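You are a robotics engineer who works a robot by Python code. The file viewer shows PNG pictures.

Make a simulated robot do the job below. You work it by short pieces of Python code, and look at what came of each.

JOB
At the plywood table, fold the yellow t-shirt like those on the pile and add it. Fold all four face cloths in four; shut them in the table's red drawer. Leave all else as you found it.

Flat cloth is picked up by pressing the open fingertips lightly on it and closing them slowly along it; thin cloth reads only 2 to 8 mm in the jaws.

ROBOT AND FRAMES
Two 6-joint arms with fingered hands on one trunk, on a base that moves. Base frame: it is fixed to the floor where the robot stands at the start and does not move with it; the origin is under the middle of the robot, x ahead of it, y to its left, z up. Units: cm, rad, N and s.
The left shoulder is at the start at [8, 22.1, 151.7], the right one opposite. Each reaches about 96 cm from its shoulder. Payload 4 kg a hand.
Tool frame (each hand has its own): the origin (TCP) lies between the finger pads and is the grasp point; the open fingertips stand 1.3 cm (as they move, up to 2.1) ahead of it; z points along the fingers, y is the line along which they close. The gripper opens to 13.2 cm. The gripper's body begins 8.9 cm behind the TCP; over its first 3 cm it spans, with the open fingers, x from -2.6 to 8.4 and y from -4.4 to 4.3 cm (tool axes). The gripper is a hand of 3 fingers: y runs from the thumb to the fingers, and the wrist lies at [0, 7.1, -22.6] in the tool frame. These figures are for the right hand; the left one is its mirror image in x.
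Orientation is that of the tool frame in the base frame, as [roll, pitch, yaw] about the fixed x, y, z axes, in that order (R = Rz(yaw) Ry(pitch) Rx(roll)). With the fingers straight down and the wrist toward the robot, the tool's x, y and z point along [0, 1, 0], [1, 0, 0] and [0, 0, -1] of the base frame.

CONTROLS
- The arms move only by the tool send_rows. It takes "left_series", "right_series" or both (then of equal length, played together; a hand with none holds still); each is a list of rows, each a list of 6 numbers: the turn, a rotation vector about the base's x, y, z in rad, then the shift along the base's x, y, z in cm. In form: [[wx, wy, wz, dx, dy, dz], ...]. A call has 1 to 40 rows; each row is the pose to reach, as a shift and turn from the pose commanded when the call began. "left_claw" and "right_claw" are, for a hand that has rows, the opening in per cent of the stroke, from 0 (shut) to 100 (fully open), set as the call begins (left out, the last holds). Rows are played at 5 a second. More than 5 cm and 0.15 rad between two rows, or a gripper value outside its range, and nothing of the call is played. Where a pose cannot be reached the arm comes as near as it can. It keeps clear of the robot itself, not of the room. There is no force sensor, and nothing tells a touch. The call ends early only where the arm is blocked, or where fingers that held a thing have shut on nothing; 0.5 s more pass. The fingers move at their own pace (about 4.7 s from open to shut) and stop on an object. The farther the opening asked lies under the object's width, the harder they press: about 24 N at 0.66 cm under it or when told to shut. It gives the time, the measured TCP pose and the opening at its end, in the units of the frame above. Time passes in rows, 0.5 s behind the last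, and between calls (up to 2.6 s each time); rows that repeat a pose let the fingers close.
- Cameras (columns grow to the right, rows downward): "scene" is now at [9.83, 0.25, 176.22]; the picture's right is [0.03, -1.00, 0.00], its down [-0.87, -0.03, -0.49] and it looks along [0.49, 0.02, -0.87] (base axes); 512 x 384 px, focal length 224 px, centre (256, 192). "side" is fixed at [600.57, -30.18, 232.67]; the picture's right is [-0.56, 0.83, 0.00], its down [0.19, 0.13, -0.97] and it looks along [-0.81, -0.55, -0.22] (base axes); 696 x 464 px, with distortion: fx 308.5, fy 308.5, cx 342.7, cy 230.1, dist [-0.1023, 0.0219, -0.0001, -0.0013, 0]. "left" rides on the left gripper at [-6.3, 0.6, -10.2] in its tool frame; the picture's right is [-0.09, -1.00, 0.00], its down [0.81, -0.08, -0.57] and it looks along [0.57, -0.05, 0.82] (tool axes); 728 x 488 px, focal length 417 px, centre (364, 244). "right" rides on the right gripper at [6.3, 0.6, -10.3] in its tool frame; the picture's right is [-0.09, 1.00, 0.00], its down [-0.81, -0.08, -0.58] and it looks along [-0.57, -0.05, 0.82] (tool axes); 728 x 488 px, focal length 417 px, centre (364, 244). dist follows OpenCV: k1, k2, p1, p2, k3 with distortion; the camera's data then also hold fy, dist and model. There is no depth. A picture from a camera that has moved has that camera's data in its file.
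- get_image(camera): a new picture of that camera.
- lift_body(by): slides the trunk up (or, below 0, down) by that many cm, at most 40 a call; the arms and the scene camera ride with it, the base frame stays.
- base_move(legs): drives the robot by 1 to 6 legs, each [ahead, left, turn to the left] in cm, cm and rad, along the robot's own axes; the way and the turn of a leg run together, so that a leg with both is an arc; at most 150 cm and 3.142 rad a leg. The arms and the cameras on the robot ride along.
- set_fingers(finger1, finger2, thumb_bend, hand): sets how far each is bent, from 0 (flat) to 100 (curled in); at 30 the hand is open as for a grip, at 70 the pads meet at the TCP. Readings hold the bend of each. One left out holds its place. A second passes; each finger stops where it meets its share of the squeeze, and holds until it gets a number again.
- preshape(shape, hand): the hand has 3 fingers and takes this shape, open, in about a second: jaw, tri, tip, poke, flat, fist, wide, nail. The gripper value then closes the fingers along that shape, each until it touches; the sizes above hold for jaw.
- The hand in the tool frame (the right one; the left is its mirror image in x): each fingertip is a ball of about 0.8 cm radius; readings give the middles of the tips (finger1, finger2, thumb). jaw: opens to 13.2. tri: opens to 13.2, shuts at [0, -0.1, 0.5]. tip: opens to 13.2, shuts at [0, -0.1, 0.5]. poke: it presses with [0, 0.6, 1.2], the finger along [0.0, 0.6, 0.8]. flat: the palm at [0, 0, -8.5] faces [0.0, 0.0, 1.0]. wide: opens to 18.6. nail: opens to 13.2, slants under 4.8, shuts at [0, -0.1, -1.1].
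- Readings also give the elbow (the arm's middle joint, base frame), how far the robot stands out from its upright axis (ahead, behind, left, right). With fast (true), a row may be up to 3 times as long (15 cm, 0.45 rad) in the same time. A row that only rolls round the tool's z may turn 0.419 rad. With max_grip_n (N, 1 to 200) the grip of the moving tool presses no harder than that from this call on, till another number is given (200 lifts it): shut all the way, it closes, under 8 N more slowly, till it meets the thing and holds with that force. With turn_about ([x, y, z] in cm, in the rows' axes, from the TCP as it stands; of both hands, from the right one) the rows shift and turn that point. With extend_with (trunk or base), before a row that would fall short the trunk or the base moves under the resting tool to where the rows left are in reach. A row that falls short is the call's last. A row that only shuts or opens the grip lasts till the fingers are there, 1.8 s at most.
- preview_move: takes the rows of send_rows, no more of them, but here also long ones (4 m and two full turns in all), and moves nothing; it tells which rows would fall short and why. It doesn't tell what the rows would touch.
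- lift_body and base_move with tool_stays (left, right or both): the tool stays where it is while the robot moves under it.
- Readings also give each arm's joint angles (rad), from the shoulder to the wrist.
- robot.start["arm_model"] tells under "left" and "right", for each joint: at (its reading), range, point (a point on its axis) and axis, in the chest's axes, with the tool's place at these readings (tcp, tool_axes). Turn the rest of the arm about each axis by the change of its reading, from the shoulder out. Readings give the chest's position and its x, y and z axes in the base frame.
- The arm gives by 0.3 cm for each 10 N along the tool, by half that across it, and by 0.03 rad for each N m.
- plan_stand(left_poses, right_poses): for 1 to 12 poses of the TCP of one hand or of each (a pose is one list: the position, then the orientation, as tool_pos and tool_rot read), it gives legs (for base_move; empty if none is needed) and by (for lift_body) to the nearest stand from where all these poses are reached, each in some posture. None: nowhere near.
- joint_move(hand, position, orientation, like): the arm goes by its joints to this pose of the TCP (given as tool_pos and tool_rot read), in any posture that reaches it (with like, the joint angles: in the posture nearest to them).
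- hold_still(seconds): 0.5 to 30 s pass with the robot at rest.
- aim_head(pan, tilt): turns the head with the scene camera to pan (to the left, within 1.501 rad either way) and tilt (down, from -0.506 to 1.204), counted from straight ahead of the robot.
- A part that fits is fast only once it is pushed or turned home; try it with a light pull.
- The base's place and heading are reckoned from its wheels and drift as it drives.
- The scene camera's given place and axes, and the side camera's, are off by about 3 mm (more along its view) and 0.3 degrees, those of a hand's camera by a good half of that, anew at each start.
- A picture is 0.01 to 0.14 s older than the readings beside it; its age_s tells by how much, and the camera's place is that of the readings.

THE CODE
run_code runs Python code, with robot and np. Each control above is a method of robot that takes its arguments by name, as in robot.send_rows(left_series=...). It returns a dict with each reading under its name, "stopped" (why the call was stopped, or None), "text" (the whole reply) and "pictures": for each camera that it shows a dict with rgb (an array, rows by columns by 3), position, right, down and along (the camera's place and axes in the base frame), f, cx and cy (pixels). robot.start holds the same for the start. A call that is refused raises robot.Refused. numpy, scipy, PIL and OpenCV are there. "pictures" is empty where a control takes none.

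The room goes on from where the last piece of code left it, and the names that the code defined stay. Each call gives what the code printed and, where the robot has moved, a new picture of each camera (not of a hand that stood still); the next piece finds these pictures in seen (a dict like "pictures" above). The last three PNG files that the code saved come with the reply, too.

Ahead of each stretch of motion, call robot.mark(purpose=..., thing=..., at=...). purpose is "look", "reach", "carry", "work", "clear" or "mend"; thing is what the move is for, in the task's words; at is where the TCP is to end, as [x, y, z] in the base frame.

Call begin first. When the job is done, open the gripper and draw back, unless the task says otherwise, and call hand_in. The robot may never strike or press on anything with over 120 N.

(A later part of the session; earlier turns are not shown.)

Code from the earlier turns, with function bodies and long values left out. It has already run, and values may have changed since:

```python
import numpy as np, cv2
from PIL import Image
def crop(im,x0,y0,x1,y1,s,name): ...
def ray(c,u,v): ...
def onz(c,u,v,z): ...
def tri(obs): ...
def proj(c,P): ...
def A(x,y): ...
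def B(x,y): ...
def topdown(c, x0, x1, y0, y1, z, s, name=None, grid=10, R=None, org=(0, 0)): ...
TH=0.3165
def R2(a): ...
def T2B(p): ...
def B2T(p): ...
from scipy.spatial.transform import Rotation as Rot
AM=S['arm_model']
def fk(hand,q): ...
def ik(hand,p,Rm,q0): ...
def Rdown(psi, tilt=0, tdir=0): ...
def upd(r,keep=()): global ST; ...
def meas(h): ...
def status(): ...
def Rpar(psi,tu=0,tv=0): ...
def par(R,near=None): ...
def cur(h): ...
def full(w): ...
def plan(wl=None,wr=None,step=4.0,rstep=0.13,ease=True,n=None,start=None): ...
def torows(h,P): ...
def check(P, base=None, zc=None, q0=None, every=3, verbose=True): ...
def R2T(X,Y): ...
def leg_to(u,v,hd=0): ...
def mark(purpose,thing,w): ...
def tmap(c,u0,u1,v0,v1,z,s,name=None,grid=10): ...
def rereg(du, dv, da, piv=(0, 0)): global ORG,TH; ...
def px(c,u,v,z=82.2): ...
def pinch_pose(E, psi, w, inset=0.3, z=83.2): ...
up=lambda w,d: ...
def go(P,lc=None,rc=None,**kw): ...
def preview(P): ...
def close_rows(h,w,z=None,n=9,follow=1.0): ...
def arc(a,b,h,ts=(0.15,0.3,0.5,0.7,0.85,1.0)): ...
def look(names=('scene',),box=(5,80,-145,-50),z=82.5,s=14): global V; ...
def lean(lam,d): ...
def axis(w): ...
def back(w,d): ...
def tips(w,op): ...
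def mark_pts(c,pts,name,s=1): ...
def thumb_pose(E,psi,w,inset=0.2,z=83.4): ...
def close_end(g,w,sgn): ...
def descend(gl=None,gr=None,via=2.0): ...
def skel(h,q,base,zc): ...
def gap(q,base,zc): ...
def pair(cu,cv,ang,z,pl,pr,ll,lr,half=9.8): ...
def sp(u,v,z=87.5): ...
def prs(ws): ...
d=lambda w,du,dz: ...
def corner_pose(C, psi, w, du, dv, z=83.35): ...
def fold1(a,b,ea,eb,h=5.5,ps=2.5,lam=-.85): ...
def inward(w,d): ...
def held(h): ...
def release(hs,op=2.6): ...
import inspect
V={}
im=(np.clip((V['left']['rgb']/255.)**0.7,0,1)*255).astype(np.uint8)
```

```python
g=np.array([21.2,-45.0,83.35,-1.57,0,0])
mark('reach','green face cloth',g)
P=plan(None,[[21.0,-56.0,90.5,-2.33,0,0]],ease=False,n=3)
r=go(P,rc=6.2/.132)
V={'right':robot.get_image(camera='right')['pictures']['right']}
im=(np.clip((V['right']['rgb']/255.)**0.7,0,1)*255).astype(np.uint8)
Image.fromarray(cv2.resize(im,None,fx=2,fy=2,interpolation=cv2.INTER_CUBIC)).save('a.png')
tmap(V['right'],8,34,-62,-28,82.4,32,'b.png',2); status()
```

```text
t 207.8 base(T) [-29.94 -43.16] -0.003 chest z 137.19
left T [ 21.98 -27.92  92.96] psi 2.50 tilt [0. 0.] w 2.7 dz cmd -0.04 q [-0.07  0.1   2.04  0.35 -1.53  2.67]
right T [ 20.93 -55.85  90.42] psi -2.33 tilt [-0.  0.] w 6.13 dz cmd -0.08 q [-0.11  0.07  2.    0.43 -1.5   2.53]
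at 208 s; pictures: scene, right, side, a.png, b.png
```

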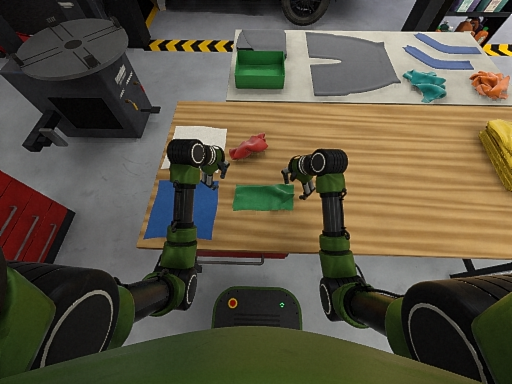

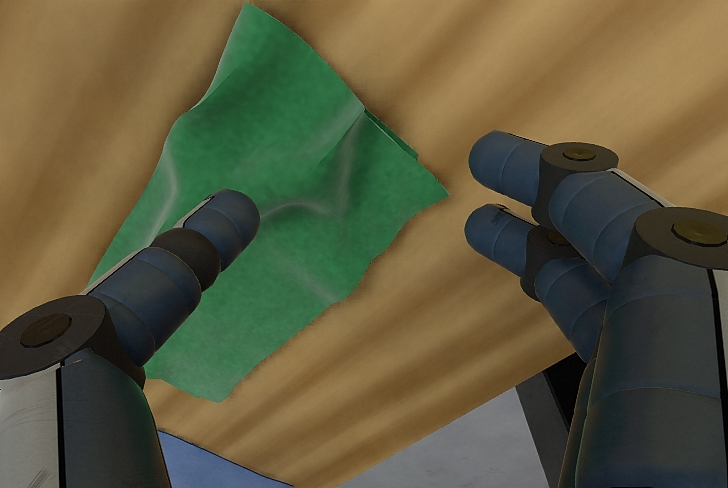

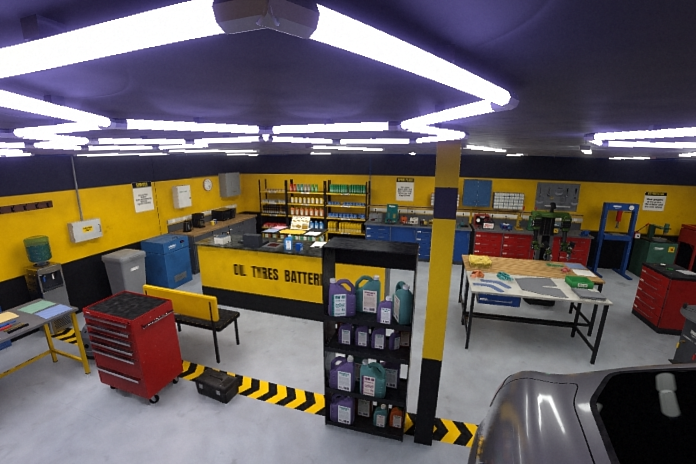

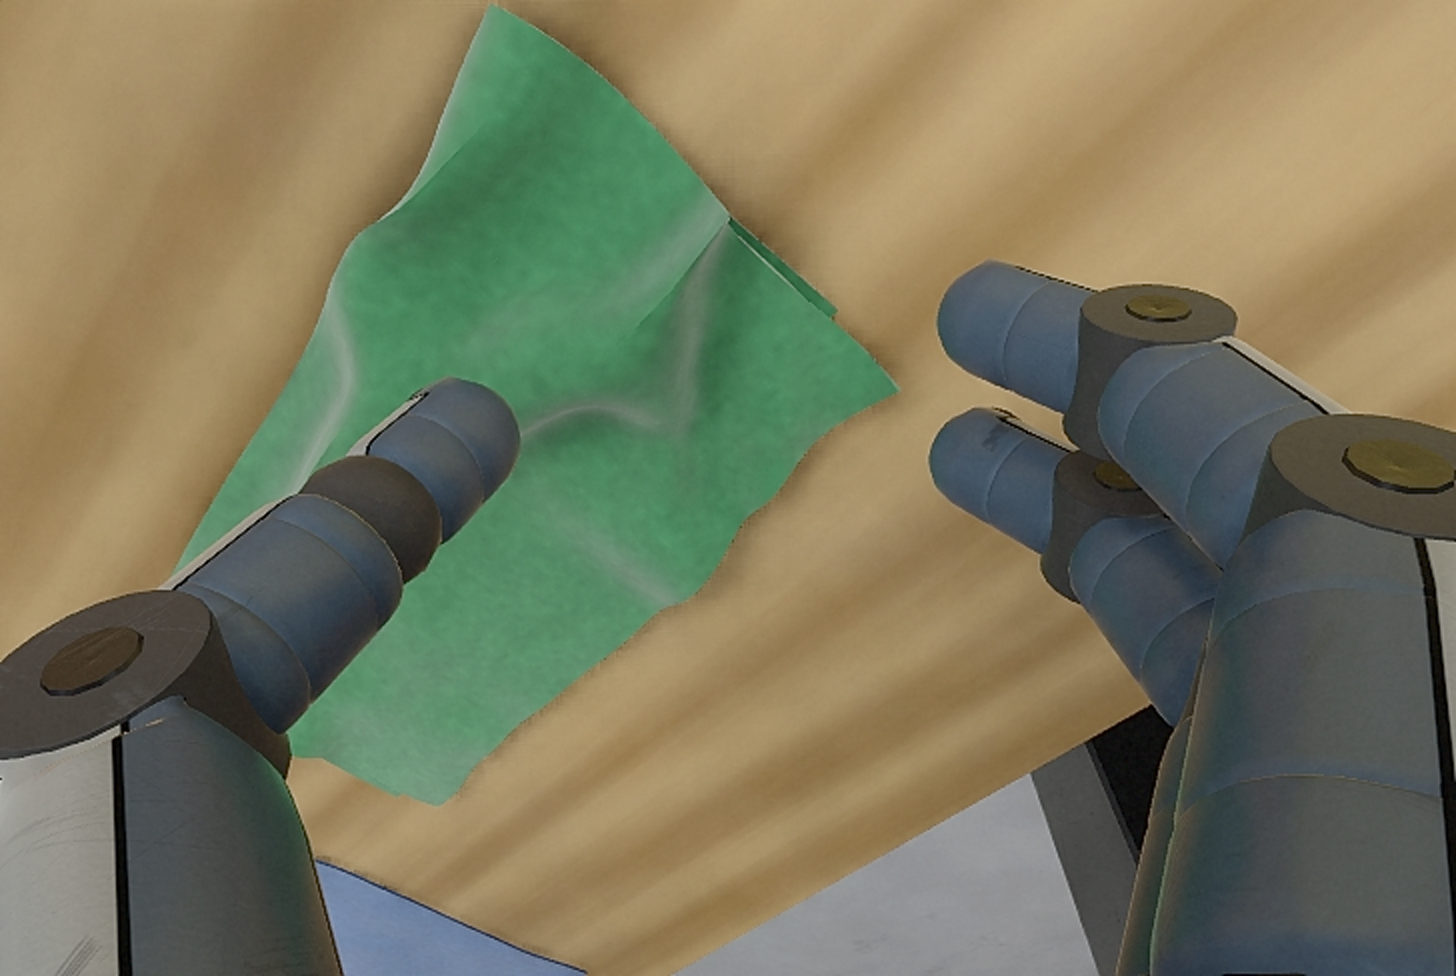

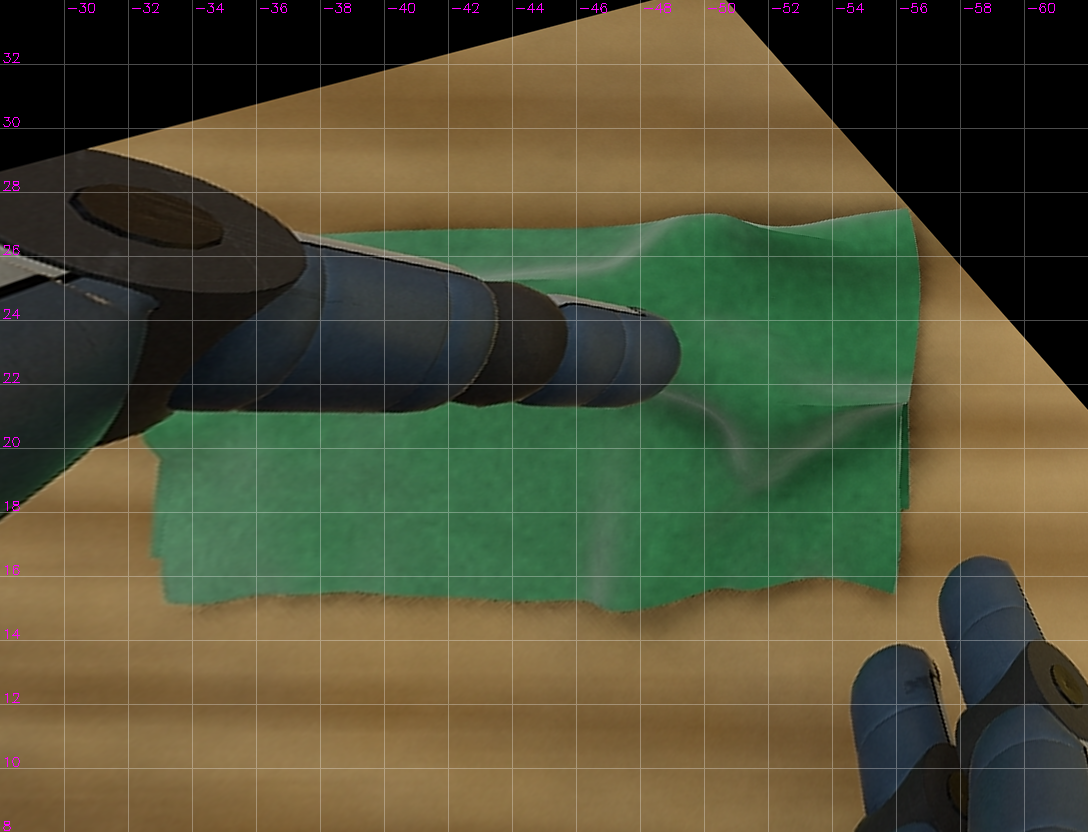

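```python
V['left']=robot.get_image(camera='left')['pictures']['left']
ims=[robot.get_image(camera='right')['pictures']['right']['rgb'].astype(float) for i in range(3)]
im=(np.clip((np.mean(ims,0)/255.)**0.6,0,1)*255).astype(np.uint8)
crop(im,340,90,470,220,8,'a.png')
for p in [(493,148),(322,219),(324,226)]: print(px(V['left'],*p,82.25))
for p in [(246,2),(364,108),(418,157),(449,195)]: print(px(V['right'],*p,82.3))
tmap(V['left'],8,34,-62,-28,82.3,32,'b.png',2)
```

```text
[ 26.78 -33.33  82.25]
[ 16.55 -32.27  82.25]
[ 16.38 -32.74  82.25]
[ 27.47 -56.35  82.3 ]
[ 21.44 -56.32  82.3 ]
[ 18.03 -56.29  82.3 ]
[ 15.44 -55.9   82.3 ]
at 208 s; pictures: a.png, b.png
```

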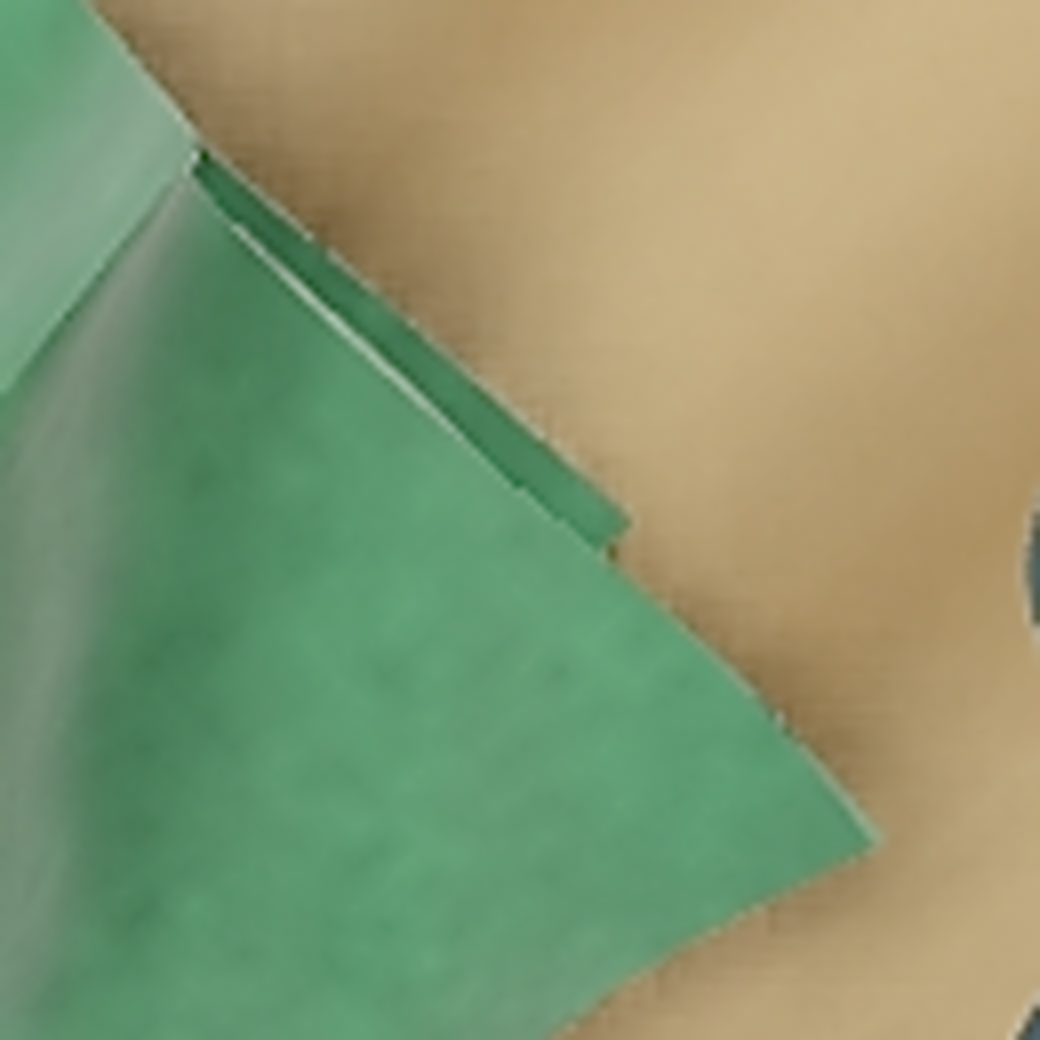

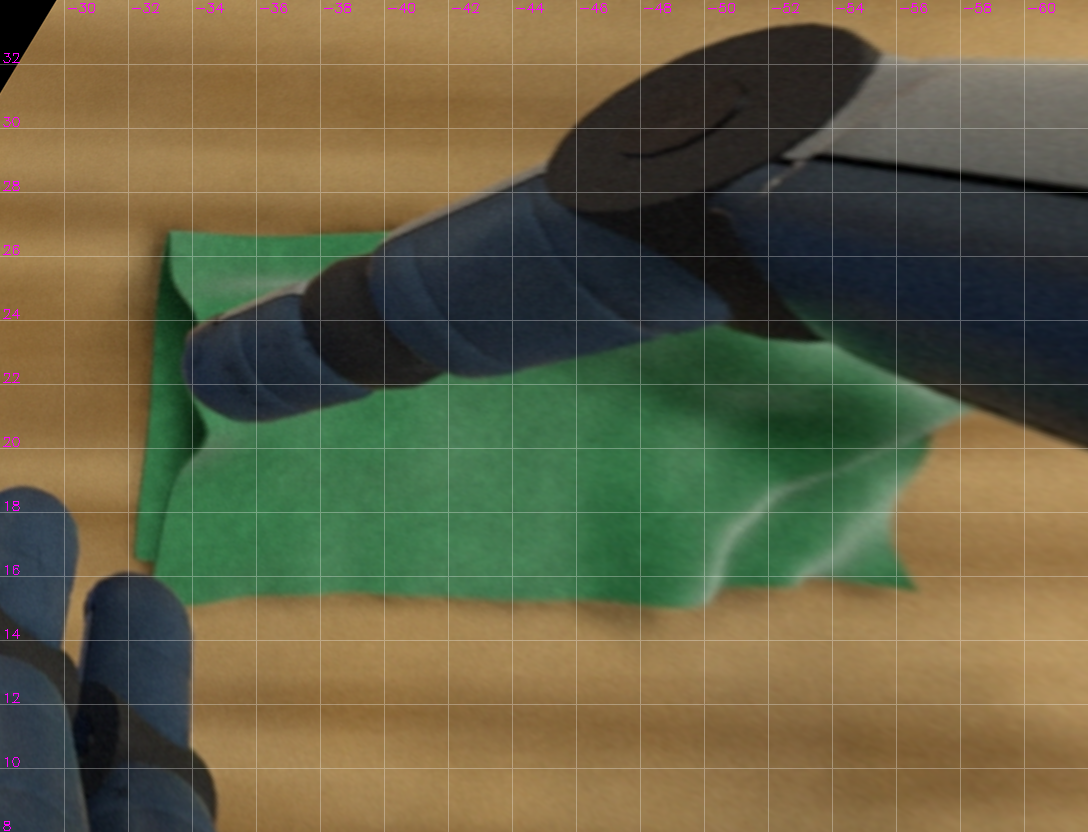

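```python
g=np.array([21.2,-44.7,83.35,-1.57,0,0])
mark('reach','green face cloth',g)
P=plan(None,[[21.2,-47.5,88.0,-1.72,0,0],up(g,2.0),up(g,.5)])
P={h:np.vstack([A,g]) for h,A in P.items()}
if preview(P):
    r=go(P); status()
    mark('work','green face cloth',g)
    r=go({'right':np.array([g])},rc=0); print(held('right'))
    if held('right').min()>1.3: r=go({'right':np.array([g])}); print(held('right'))
    V={n:robot.get_image(camera=n)['pictures'][n] for n in ('left','right')}
    Image.fromarray(np.vstack([V['left']['rgb'],V['right']['rgb']])).save('a.png'); status()
```

```text
every row is in reach
t 210.2 base(T) [-29.94 -43.16] -0.003 chest z 137.2
left T [ 21.94 -27.91  92.98] psi 2.50 tilt [0. 0.] w 2.7 dz cmd -0.02 q [-0.07  0.1   2.04  0.35 -1.53  2.67]
right T [ 21.13 -44.59  83.56] psi -1.57 tilt [ 0. -0.] w 6.16 dz cmd 0.21 q [-0.3   0.2   1.63  0.66 -1.58  1.97]
[0.5  0.41]
t 213.7 base(T) [-29.94 -43.16] -0.003 chest z 137.18
left T [ 21.97 -27.91  92.97] psi 2.50 tilt [0. 0.] w 2.7 dz cmd -0.03 q [-0.07  0.1   2.04  0.35 -1.53  2.67]
right T [ 21.18 -44.57  83.54] psi -1.57 tilt [0. 0.] w 0.03 dz cmd 0.19 q [-0.3   0.2   1.63  0.66 -1.57  1.96]
at 214 s; pictures: scene, right, side, a.png
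```

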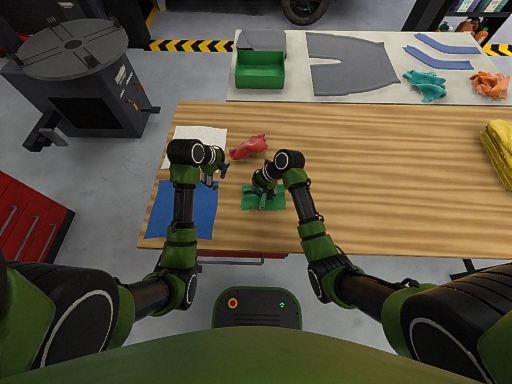

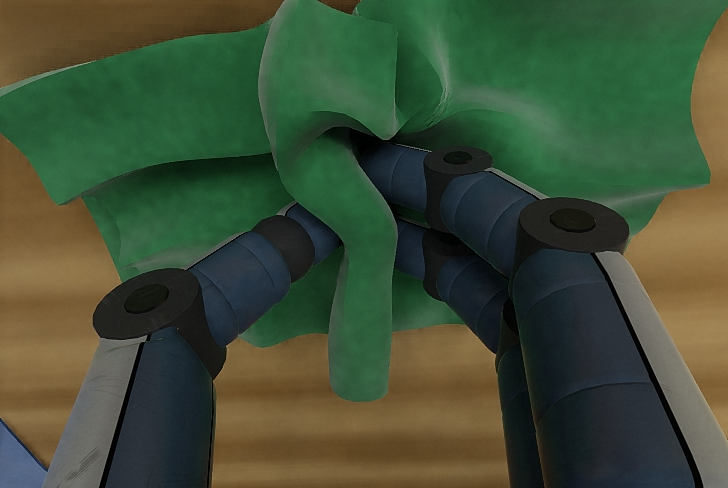

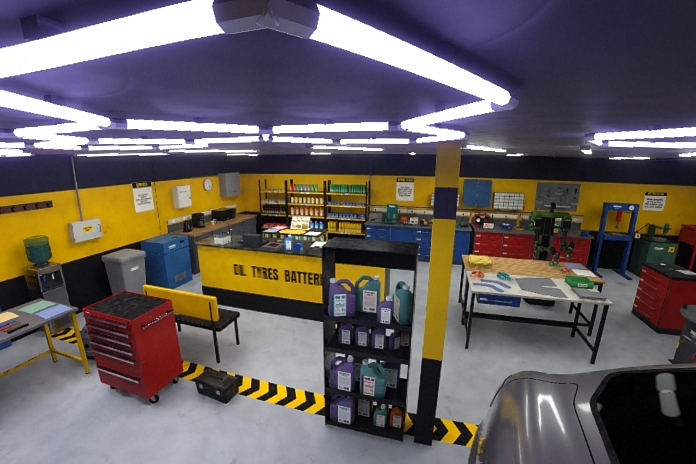

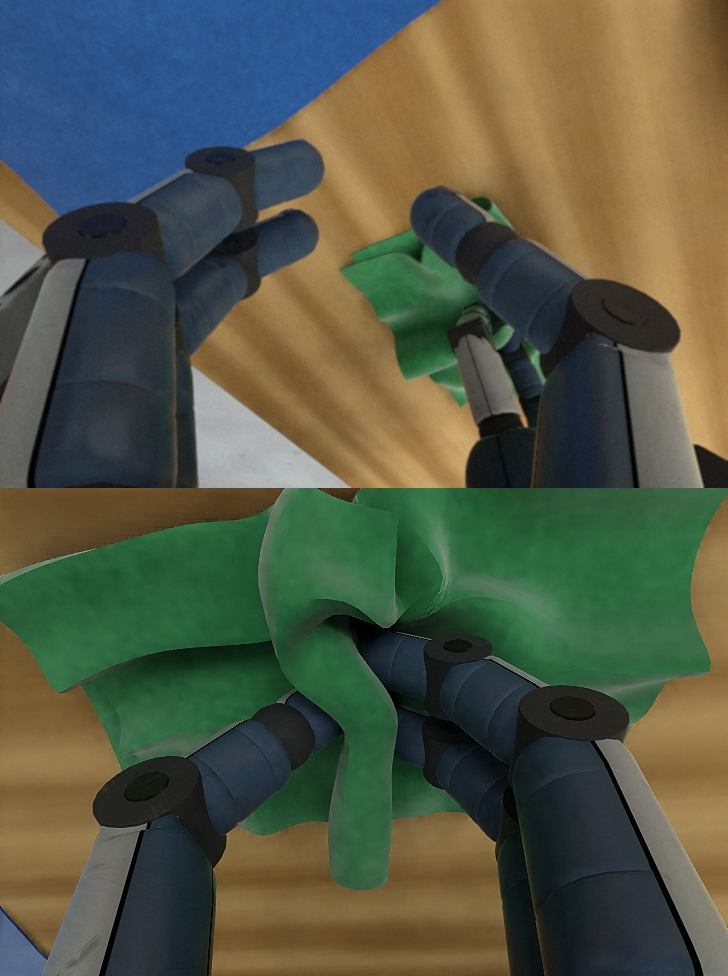

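```python
w=np.array([20.5,-45.5,98.5,-1.57,0,0])
mark('work','green face cloth',w)
P=plan(None,[up(g,4),w],step=3)
r=go(P); print(held('right'))
V={n:robot.get_image(camera=n)['pictures'][n] for n in ('left','right','scene')}
Image.fromarray(np.vstack([V['left']['rgb'],V['right']['rgb']])).save('a.png'); crop(V['scene']['rgb'],215,140,315,230,10,'b.png')
```

```text
[0.35 0.31]
at 216 s; pictures: scene, right, side, a.png, b.png
```

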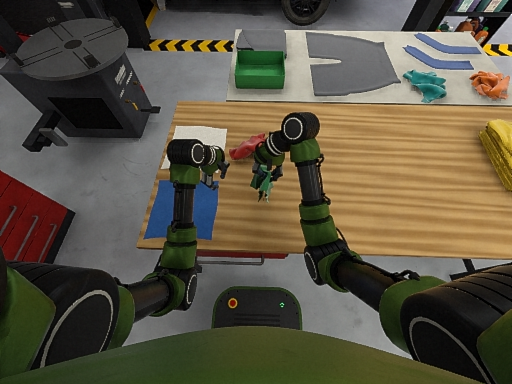

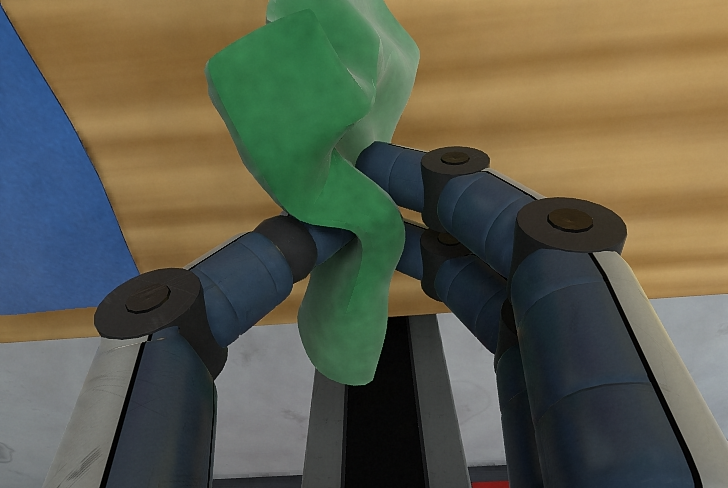

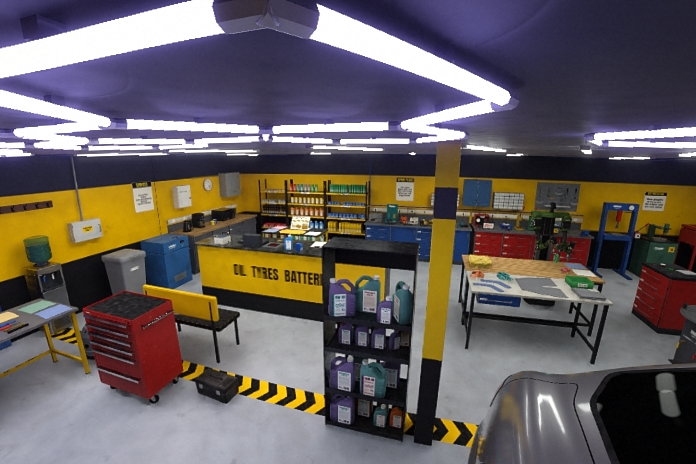

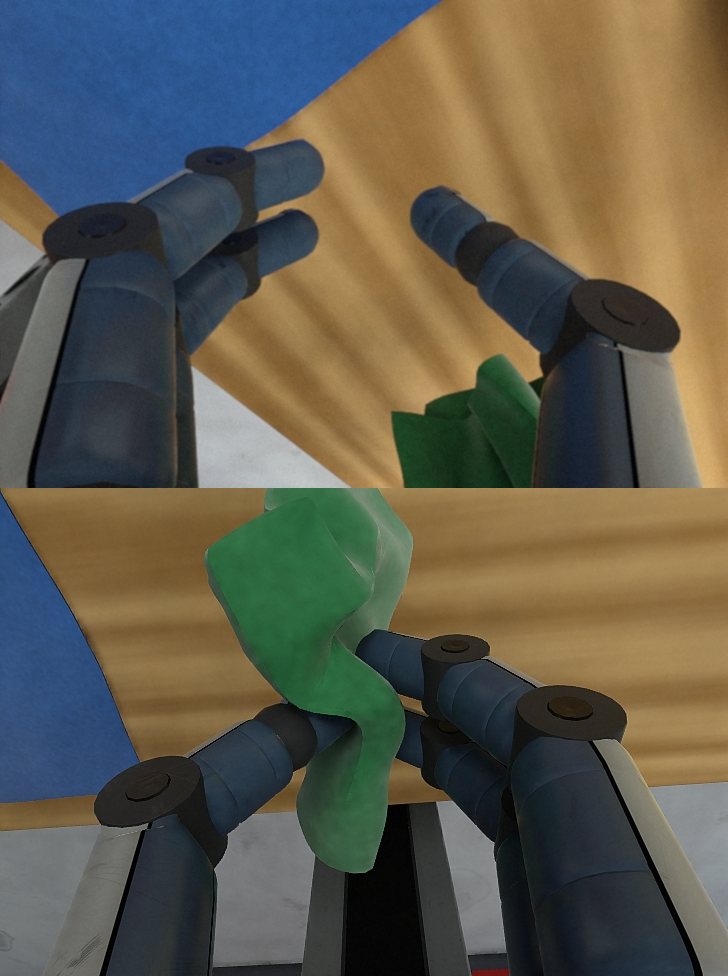

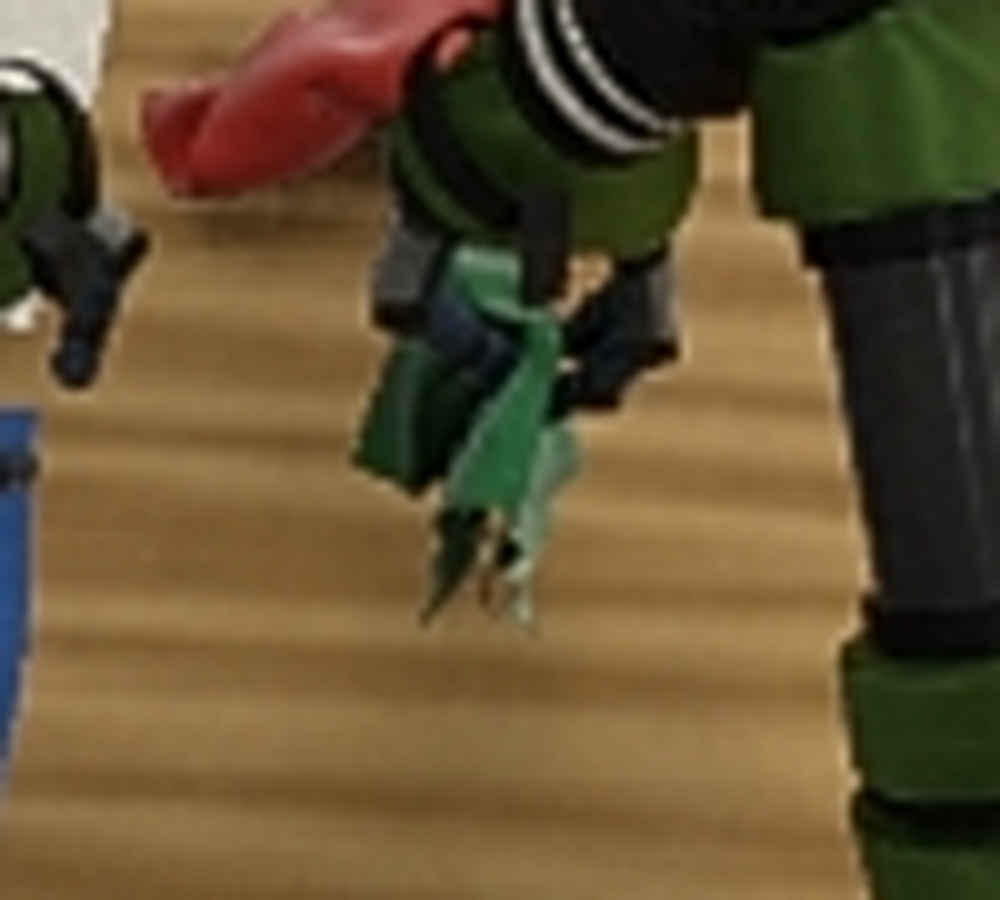

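```python
e=np.array([16.5,-66,85.0,-1.57,0,.8])
ws=[[17.5,-48,95.0,-1.57,0,.4],[16.5,-53,91.2,-1.57,0,.7],[16.5,-60,87.2,-1.57,0,.8],e]
P=plan(None,ws,step=2.6)
mark('work','green face cloth',e)
check(P,verbose=False)
if preview(P):
    r=go(P); status()
    V={n:robot.get_image(camera=n)['pictures'][n] for n in ('right','scene')}
    tmap(V['scene'],0,32,-78,-42,82.6,28,'b.png',2)
```

```text
right n 14 worst 2.14 margin 0.00 maxdq 0.13 elbow z 100
right hand would fall short: row 12, 13, 14 (row 12: joint 5 at its end (1 is at the shoulder); short by 1.2 cm and 0.0 rad; the last pose is in reach with the trunk moved by 10.0 cm; with extend_with the robot looks for a place from which the rows are in reach)
at 216 s; pictures: scene, side
```

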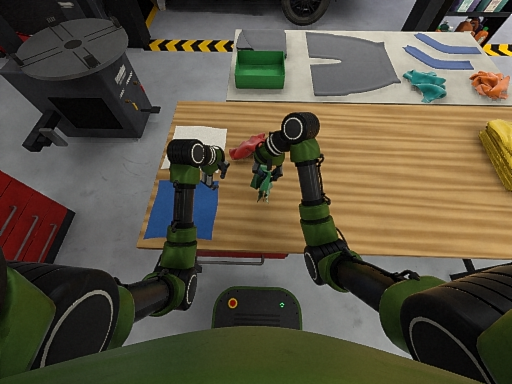

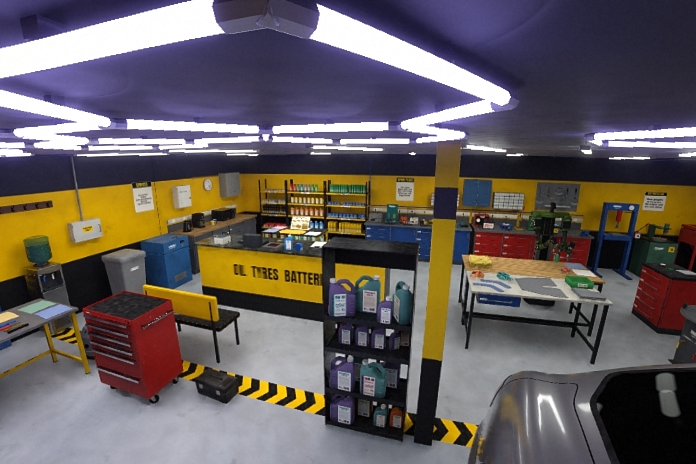

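```python
def lay(e,psi,d,zt=82.0,lam=.8,run=18.):
    # e = end (u,v), d = heading of the hand's travel; fingers trail
    n=np.array([np.cos(d),np.sin(d)]); e=np.array(e,float); o=[]
    for s,z,l in ((run,13.0,.5),(run*.72,9.2,.87),(run*.33,5.2,1.),(0,3.0,1.)):
        o.append(np.r_[e-n*s,zt+z,psi,lean(lam*l,d+np.pi)])
    return o
ws=lay((15,-62),-1.8,-1.8,run=17); e=ws[-1]
P=plan(None,ws,step=2.6)
clr=e.copy(); clr[:2]+=7*np.array([np.cos(-1.8),np.sin(-1.8)])
check(plan(None,ws+[clr]),verbose=False)
if preview(P):
    mark('work','green face cloth',e)
    r=go(P); status()
    V={n:robot.get_image(camera=n)['pictures'][n] for n in ('right','scene')}
    tmap(V['scene'],0,32,-78,-42,82.6,28,'b.png',2)
```

```text
right n 14 worst 0.00 margin 0.00 maxdq 0.16 elbow z 100
every row is in reach
t 220.2 base(T) [-29.94 -43.16] -0.003 chest z 137.19
left T [ 21.99 -27.95  92.96] psi 2.50 tilt [0. 0.] w 2.7 dz cmd -0.04 q [-0.07  0.1   2.04  0.35 -1.53  2.67]
right T [ 14.93 -61.89  84.97] psi -1.80 tilt [0.19 0.78] w 0.0 dz cmd -0.03 q [ 0.49 -0.04  1.61  1.5  -1.83  1.54]
at 220 s; pictures: scene, right, side, b.png
```

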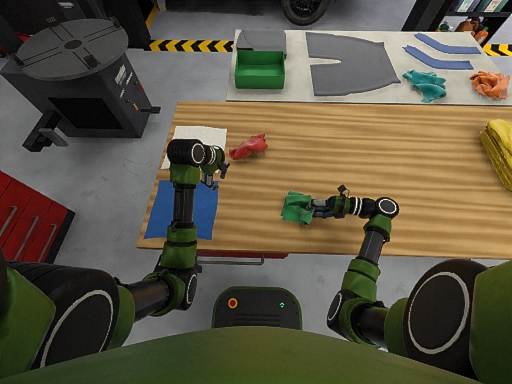

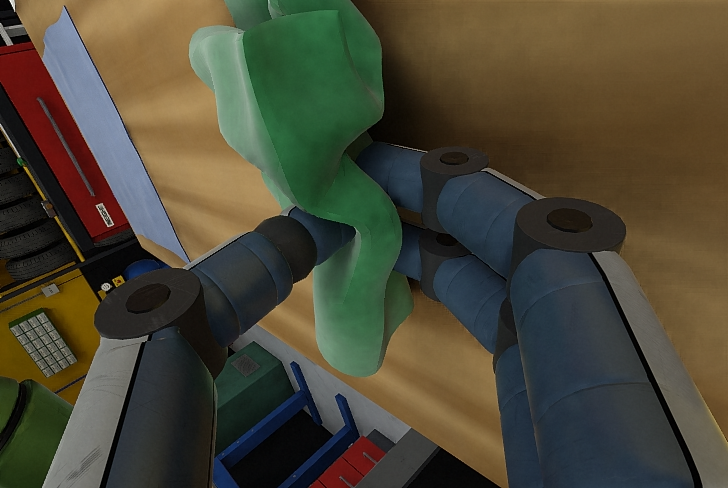

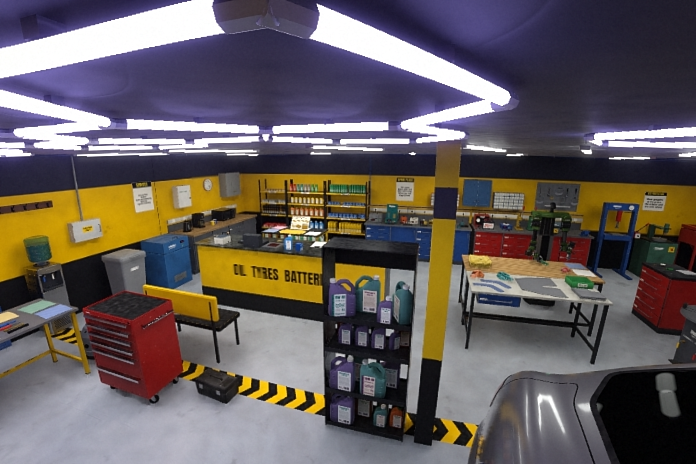

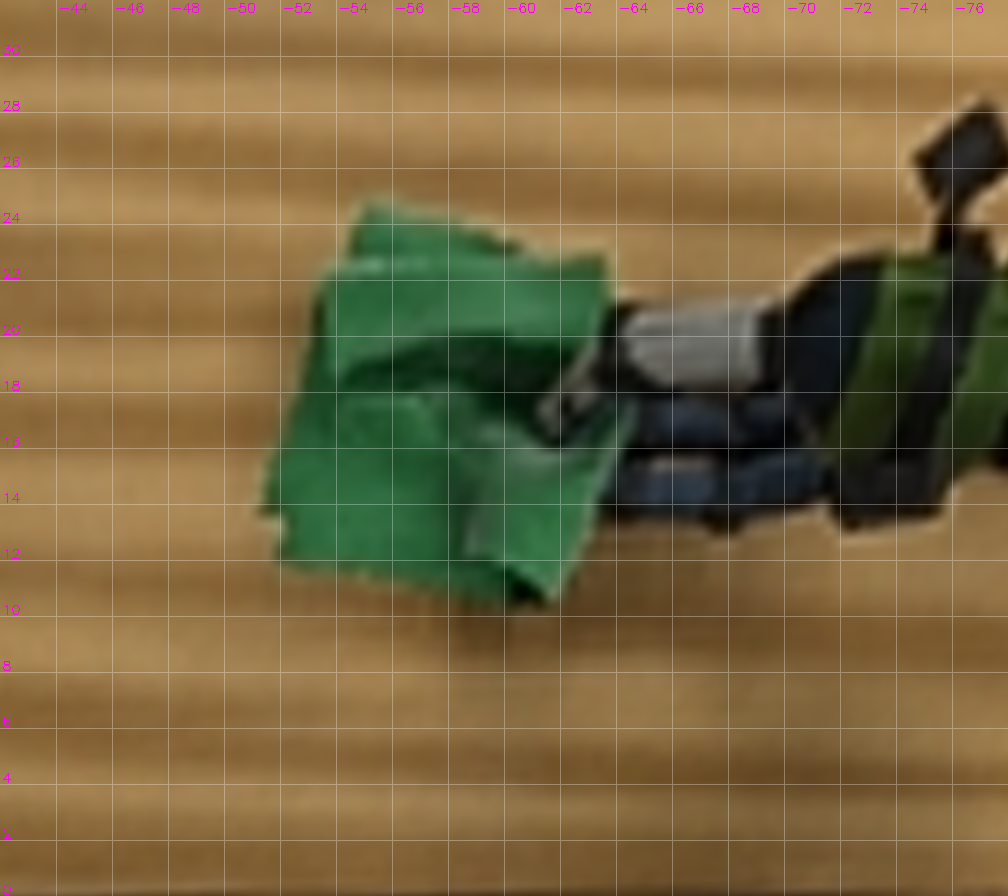

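```python
w=np.array([14,-66,95,-1.7,0.0,0.15])
mark('clear','green face cloth',w)
release(['right'],2.5)
c1=e.copy(); c1[:2]+=4.5*np.array([np.cos(-1.8),np.sin(-1.8)]); c1[2]=85.1
c2=e.copy(); c2[:2]+=7*np.array([np.cos(-1.8),np.sin(-1.8)]); c2[2]=88; c2[4:]*=.8
P=plan(None,[c1,c2,w],step=2.5)
if preview(P):
    r=go(P)
    V={n:robot.get_image(camera=n)['pictures'][n] for n in ('right','scene')}
    tmap(V['scene'],0,32,-78,-42,82.6,28,'b.png',2); tmap(V['right'],0,32,-78,-42,82.6,28,'a.png',2)
```

```text
open [2.59]
right hand would fall short: row 8, 9, 10 (row 8: joint 5 at its end (1 is at the shoulder); short by 1.8 cm and 0.122 rad; the last pose is in reach with the trunk moved by 5.0 cm; with extend_with the robot looks for a place from which the rows are in reach)
at 221 s; pictures: scene, right, side
```

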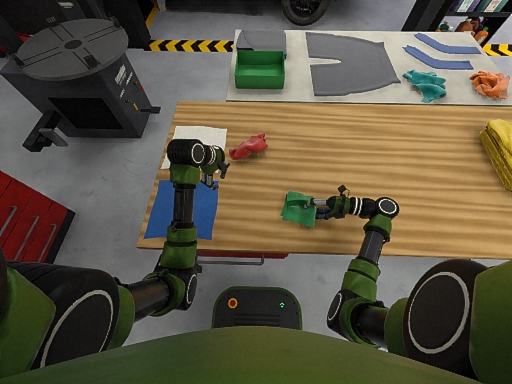

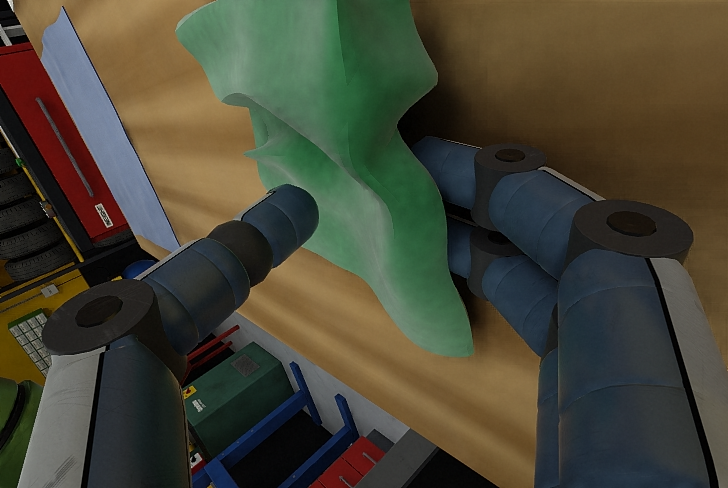

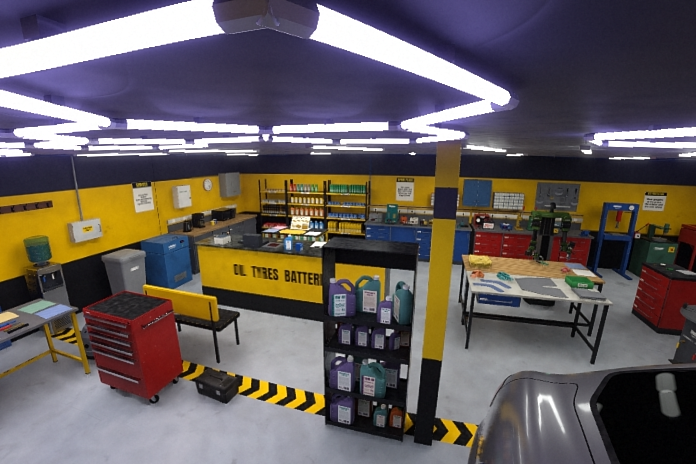

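```python
w=np.array([19,-59,95,-1.7,0.1,0.1])
c2[4]+=.1
P=plan(None,[c1,c2,[15,-66,92.5,-1.8,.25,.35],w],step=2.8)
mark('clear','green face cloth',w)
if preview(P):
    r=go(P)
    V={n:robot.get_image(camera=n)['pictures'][n] for n in ('right','scene')}
    tmap(V['scene'],0,32,-78,-42,82.6,28,'b.png',2); tmap(V['right'],0,32,-78,-42,82.6,28,'a.png',2)
```

```text
every row is in reach
at 224 s; pictures: scene, right, side, b.png, a.png
```

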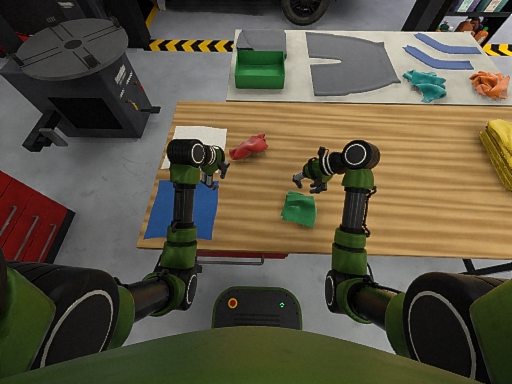

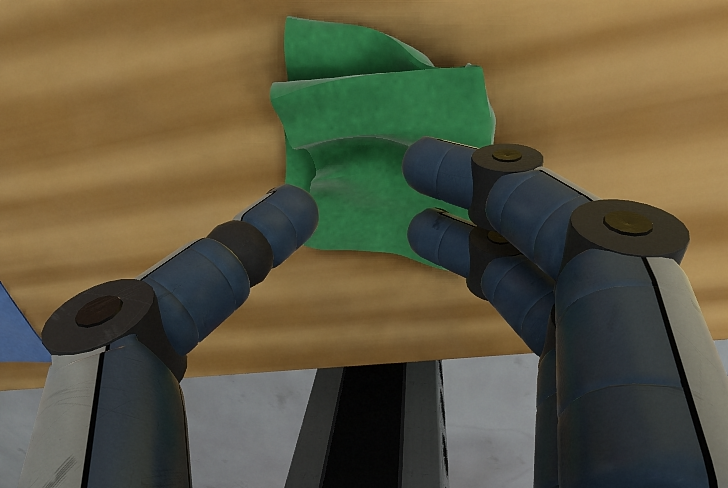

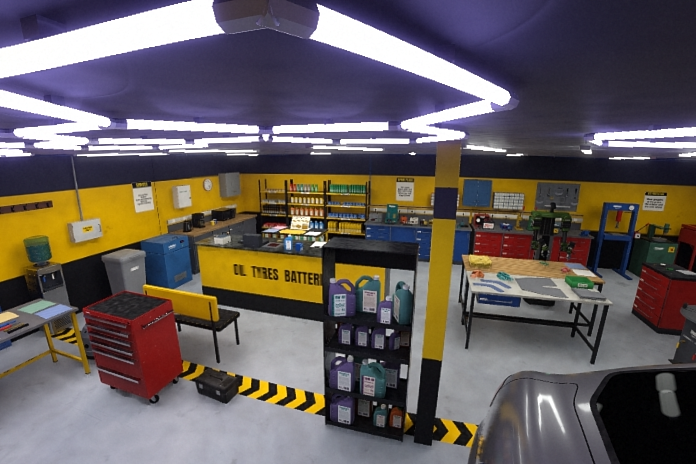

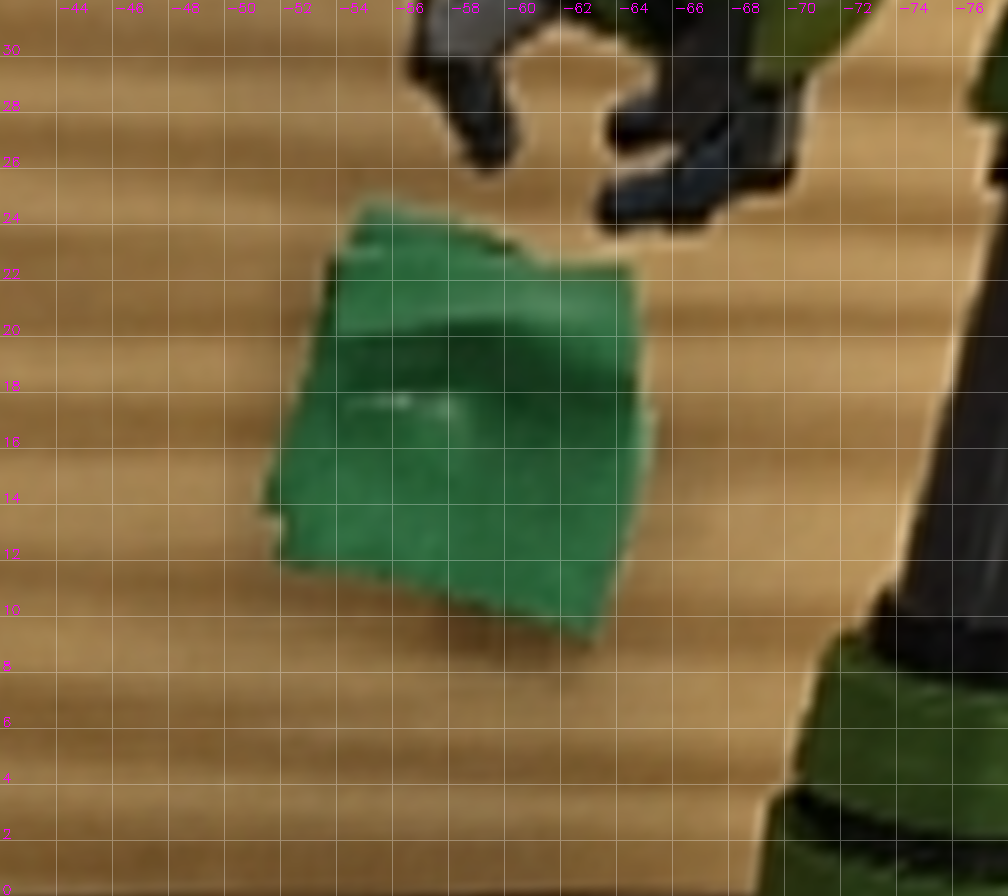

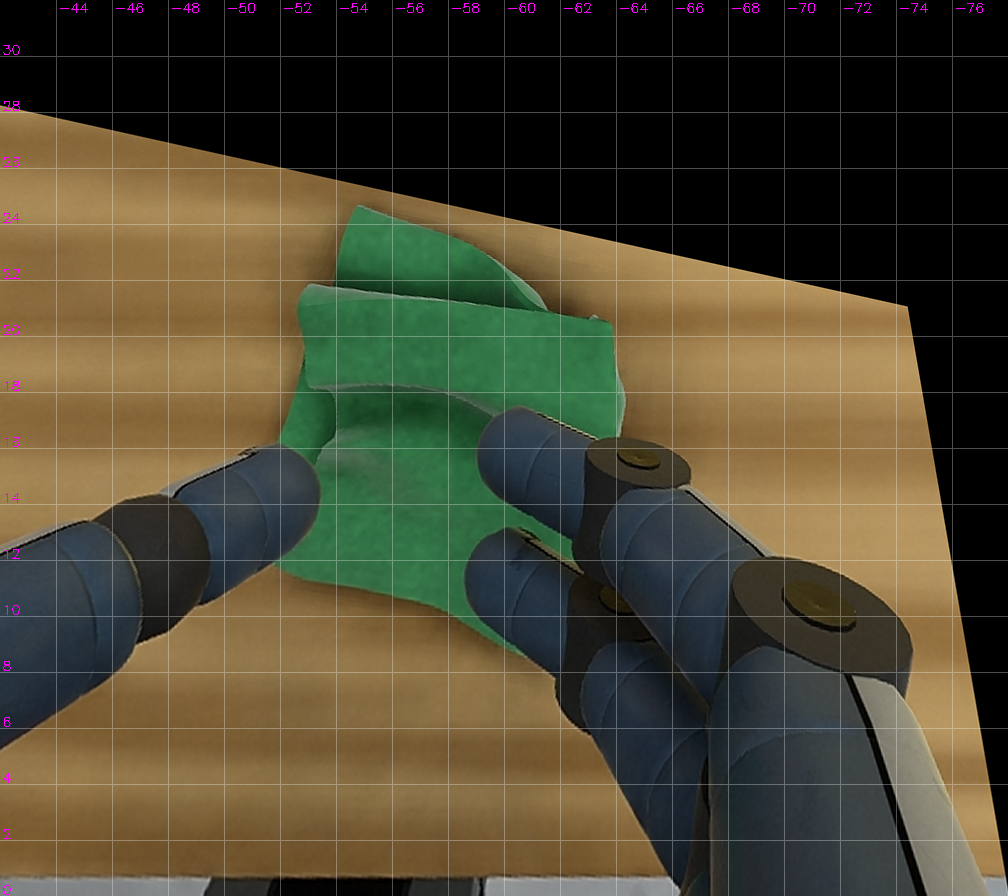

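```python
def nrm(d): return np.array([np.cos(d),np.sin(d)])
def two(c,a,z,lam=0,half=9.3):
    # both hands on a fold line of heading a through c; left is the far one; lam>0: fingers trail to the left
    c=np.array(c,float); t=nrm(a)*half; l=lean(lam,a+np.pi/2)
    return np.r_[c+t,z,a+np.pi/2,l],np.r_[c-t,z,a-np.pi/2,l]
def fold1seq(c,a,e,ae,run=17.,half=9.3):
    n=nrm(ae-np.pi/2); e=np.array(e,float); c=np.array(c,float); s0=e-n*run
    ws=[two(c,a,87.5,0,half+.1),two(c+(s0-c)*.45,a+(ae-a)*.5,95.5,.1,half+.2)]
    for s,z,l in ((run,13.0,.5),(run*.72,9.2,.87),(run*.33,5.2,1.),(0,3.0,1.)): ws.append(two(e-n*s,ae,82+z,.8*l,half+.2))
    return ws
def quiet_ik(P,base,zc,q0):
    x,y=T2B(base[:2]); a=base[2]+TH
    Rb=Rot.from_euler('z',a).as_matrix(); o=np.array([x+.25*np.cos(a),y+.25*np.sin(a),zc]); out={}
    for h,A in P.items():
        q=np.array(q0[h],float); Q=[];E=[];M=[]
        for w in A:
            q,e,mg=ik(h,Rb.T@(T2B(w[:3])-o),Rb.T@Rpar(*w[3:]),q); Q.append(q);E.append(e);M.append(mg)
        out[h]=(np.array(Q),max(E),min(M))
    return out
Q0={'left':[-.3,.2,0,1.63,.66,-1.58,1.97],'right':[-.3,.2,0,1.63,.66,-1.58,1.97]}
def evalseq(ws,base,zc):
    wl,wr=prs(ws); o=quiet_ik({'left':wl,'right':wr},base,zc,Q0)
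    gs=[gap({h:o[h][0][i] for h in o},base,zc)[0] for i in range(len(wl))]
    return 'eL %.1f eR %.1f mL %.2f mR %.2f gap %.1f  q1R %s q1L %s'%(o['left'][1],o['right'][1],o['left'][2],o['right'][2],min(gs),o['right'][0][[0,-1],0],o['left'][0][[0,-1],0]),o
cB=(16,-13.5)
for base in [(-36,-28,0),(-38,-24,0),(-36,-22,-.15),(-35,-16,-.3),(-35,-20,-.3),(-33,-10,-.45),(-36,-33,0)]:
    for ae in (base[2]+.2,base[2]+.4):
        ws=[two(cB,0,83.3)]+fold1seq(cB,0,(16,-38),ae)
        ws.append(two(np.array([16,-38])+5*nrm(ae-np.pi/2),ae,85.1,.8))
        s,o=evalseq(ws,base,137.2)
        c2=np.array([16,-38])+3*nrm(ae+np.pi/2)
        o2=quiet_ik({'right':[np.r_[c2,83.4,ae-np.pi,0,0]]},base,137.2,{'right':[0,.1,0,2,.3,-1.5,2.7]})
        print(base,round(ae,2),s,'| 2nd e %.1f m %.2f'%o2['right'][1:])
```

```text
(-36, -28, 0) 0.2 eL 5.6 eR 3.6 mL 0.11 mR 0.00 gap 10.3  q1R [-0.71  0.32] q1L [-0.01 -0.69] | 2nd e 6.0 m 0.00
(-36, -28, 0) 0.4 eL 5.9 eR 8.5 mL 0.10 mR 0.00 gap 10.3  q1R [-0.71  0.25] q1L [-0.01 -0.64] | 2nd e 1.2 m 0.00
(-38, -24, 0) 0.2 eL 8.6 eR 5.5 mL 0.17 mR 0.00 gap 11.8  q1R [-0.61  0.38] q1L [-0.08 -0.71] | 2nd e 3.8 m 0.00
(-38, -24, 0) 0.4 eL 8.8 eR 10.3 mL 0.16 mR 0.00 gap 11.8  q1R [-0.61  0.31] q1L [-0.08 -0.66] | 2nd e 0.0 m 0.06
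(-36, -22, -0.15) 0.05 eL 5.8 eR 1.9 mL 0.11 mR 0.00 gap 10.9  q1R [-0.72  0.29] q1L [ 0.05 -0.65] | 2nd e 6.8 m 0.00
(-36, -22, -0.15) 0.25 eL 6.1 eR 6.9 mL 0.11 mR 0.00 gap 11.3  q1R [-0.72  0.22] q1L [ 0.05 -0.6 ] | 2nd e 1.8 m 0.00
(-35, -16, -0.3) -0.1 eL 5.7 eR 0.4 mL 0.12 mR 0.00 gap 11.3  q1R [-0.74  0.25] q1L [ 0.1  -0.61] | 2nd e 7.6 m 0.00
(-35, -16, -0.3) 0.1 eL 6.1 eR 5.4 mL 0.11 mR 0.00 gap 12.3  q1R [-0.74  0.19] q1L [ 0.1  -0.56] | 2nd e 2.6 m 0.00
(-35, -20, -0.3) -0.1 eL 3.5 eR 0.0 mL 0.07 mR 0.06 gap 9.8  q1R [-0.82  0.18] q1L [ 0.19 -0.58] | 2nd e 9.6 m 0.00
(-35, -20, -0.3) 0.1 eL 4.0 eR 3.3 mL 0.07 mR 0.00 gap 11.0  q1R [-0.82  0.13] q1L [ 0.19 -0.53] | 2nd e 4.6 m 0.00
(-33, -10, -0.45) -0.25 eL 5.5 eR 0.0 mL 0.12 mR 0.04 gap 11.2  q1R [-0.75  0.21] q1L [ 0.15 -0.58] | 2nd e 8.4 m 0.00
(-33, -10, -0.45) -0.05 eL 6.0 eR 4.1 mL 0.11 mR 0.00 gap 13.1  q1R [-0.75  0.15] q1L [ 0.15 -0.53] | 2nd e 3.4 m 0.00
(-36, -33, 0) 0.2 eL 3.4 eR 0.4 mL 0.06 mR 0.00 gap 8.6  q1R [-0.78  0.25] q1L [ 0.08 -0.63] | 2nd e 8.6 m 0.00
(-36, -33, 0) 0.4 eL 3.8 eR 5.4 mL 0.06 mR 0.00 gap 8.9  q1R [-0.78  0.17] q1L [ 0.08 -0.58] | 2nd e 3.7 m 0.00
at 224 s; pictures: none, as the robot has not moved
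```

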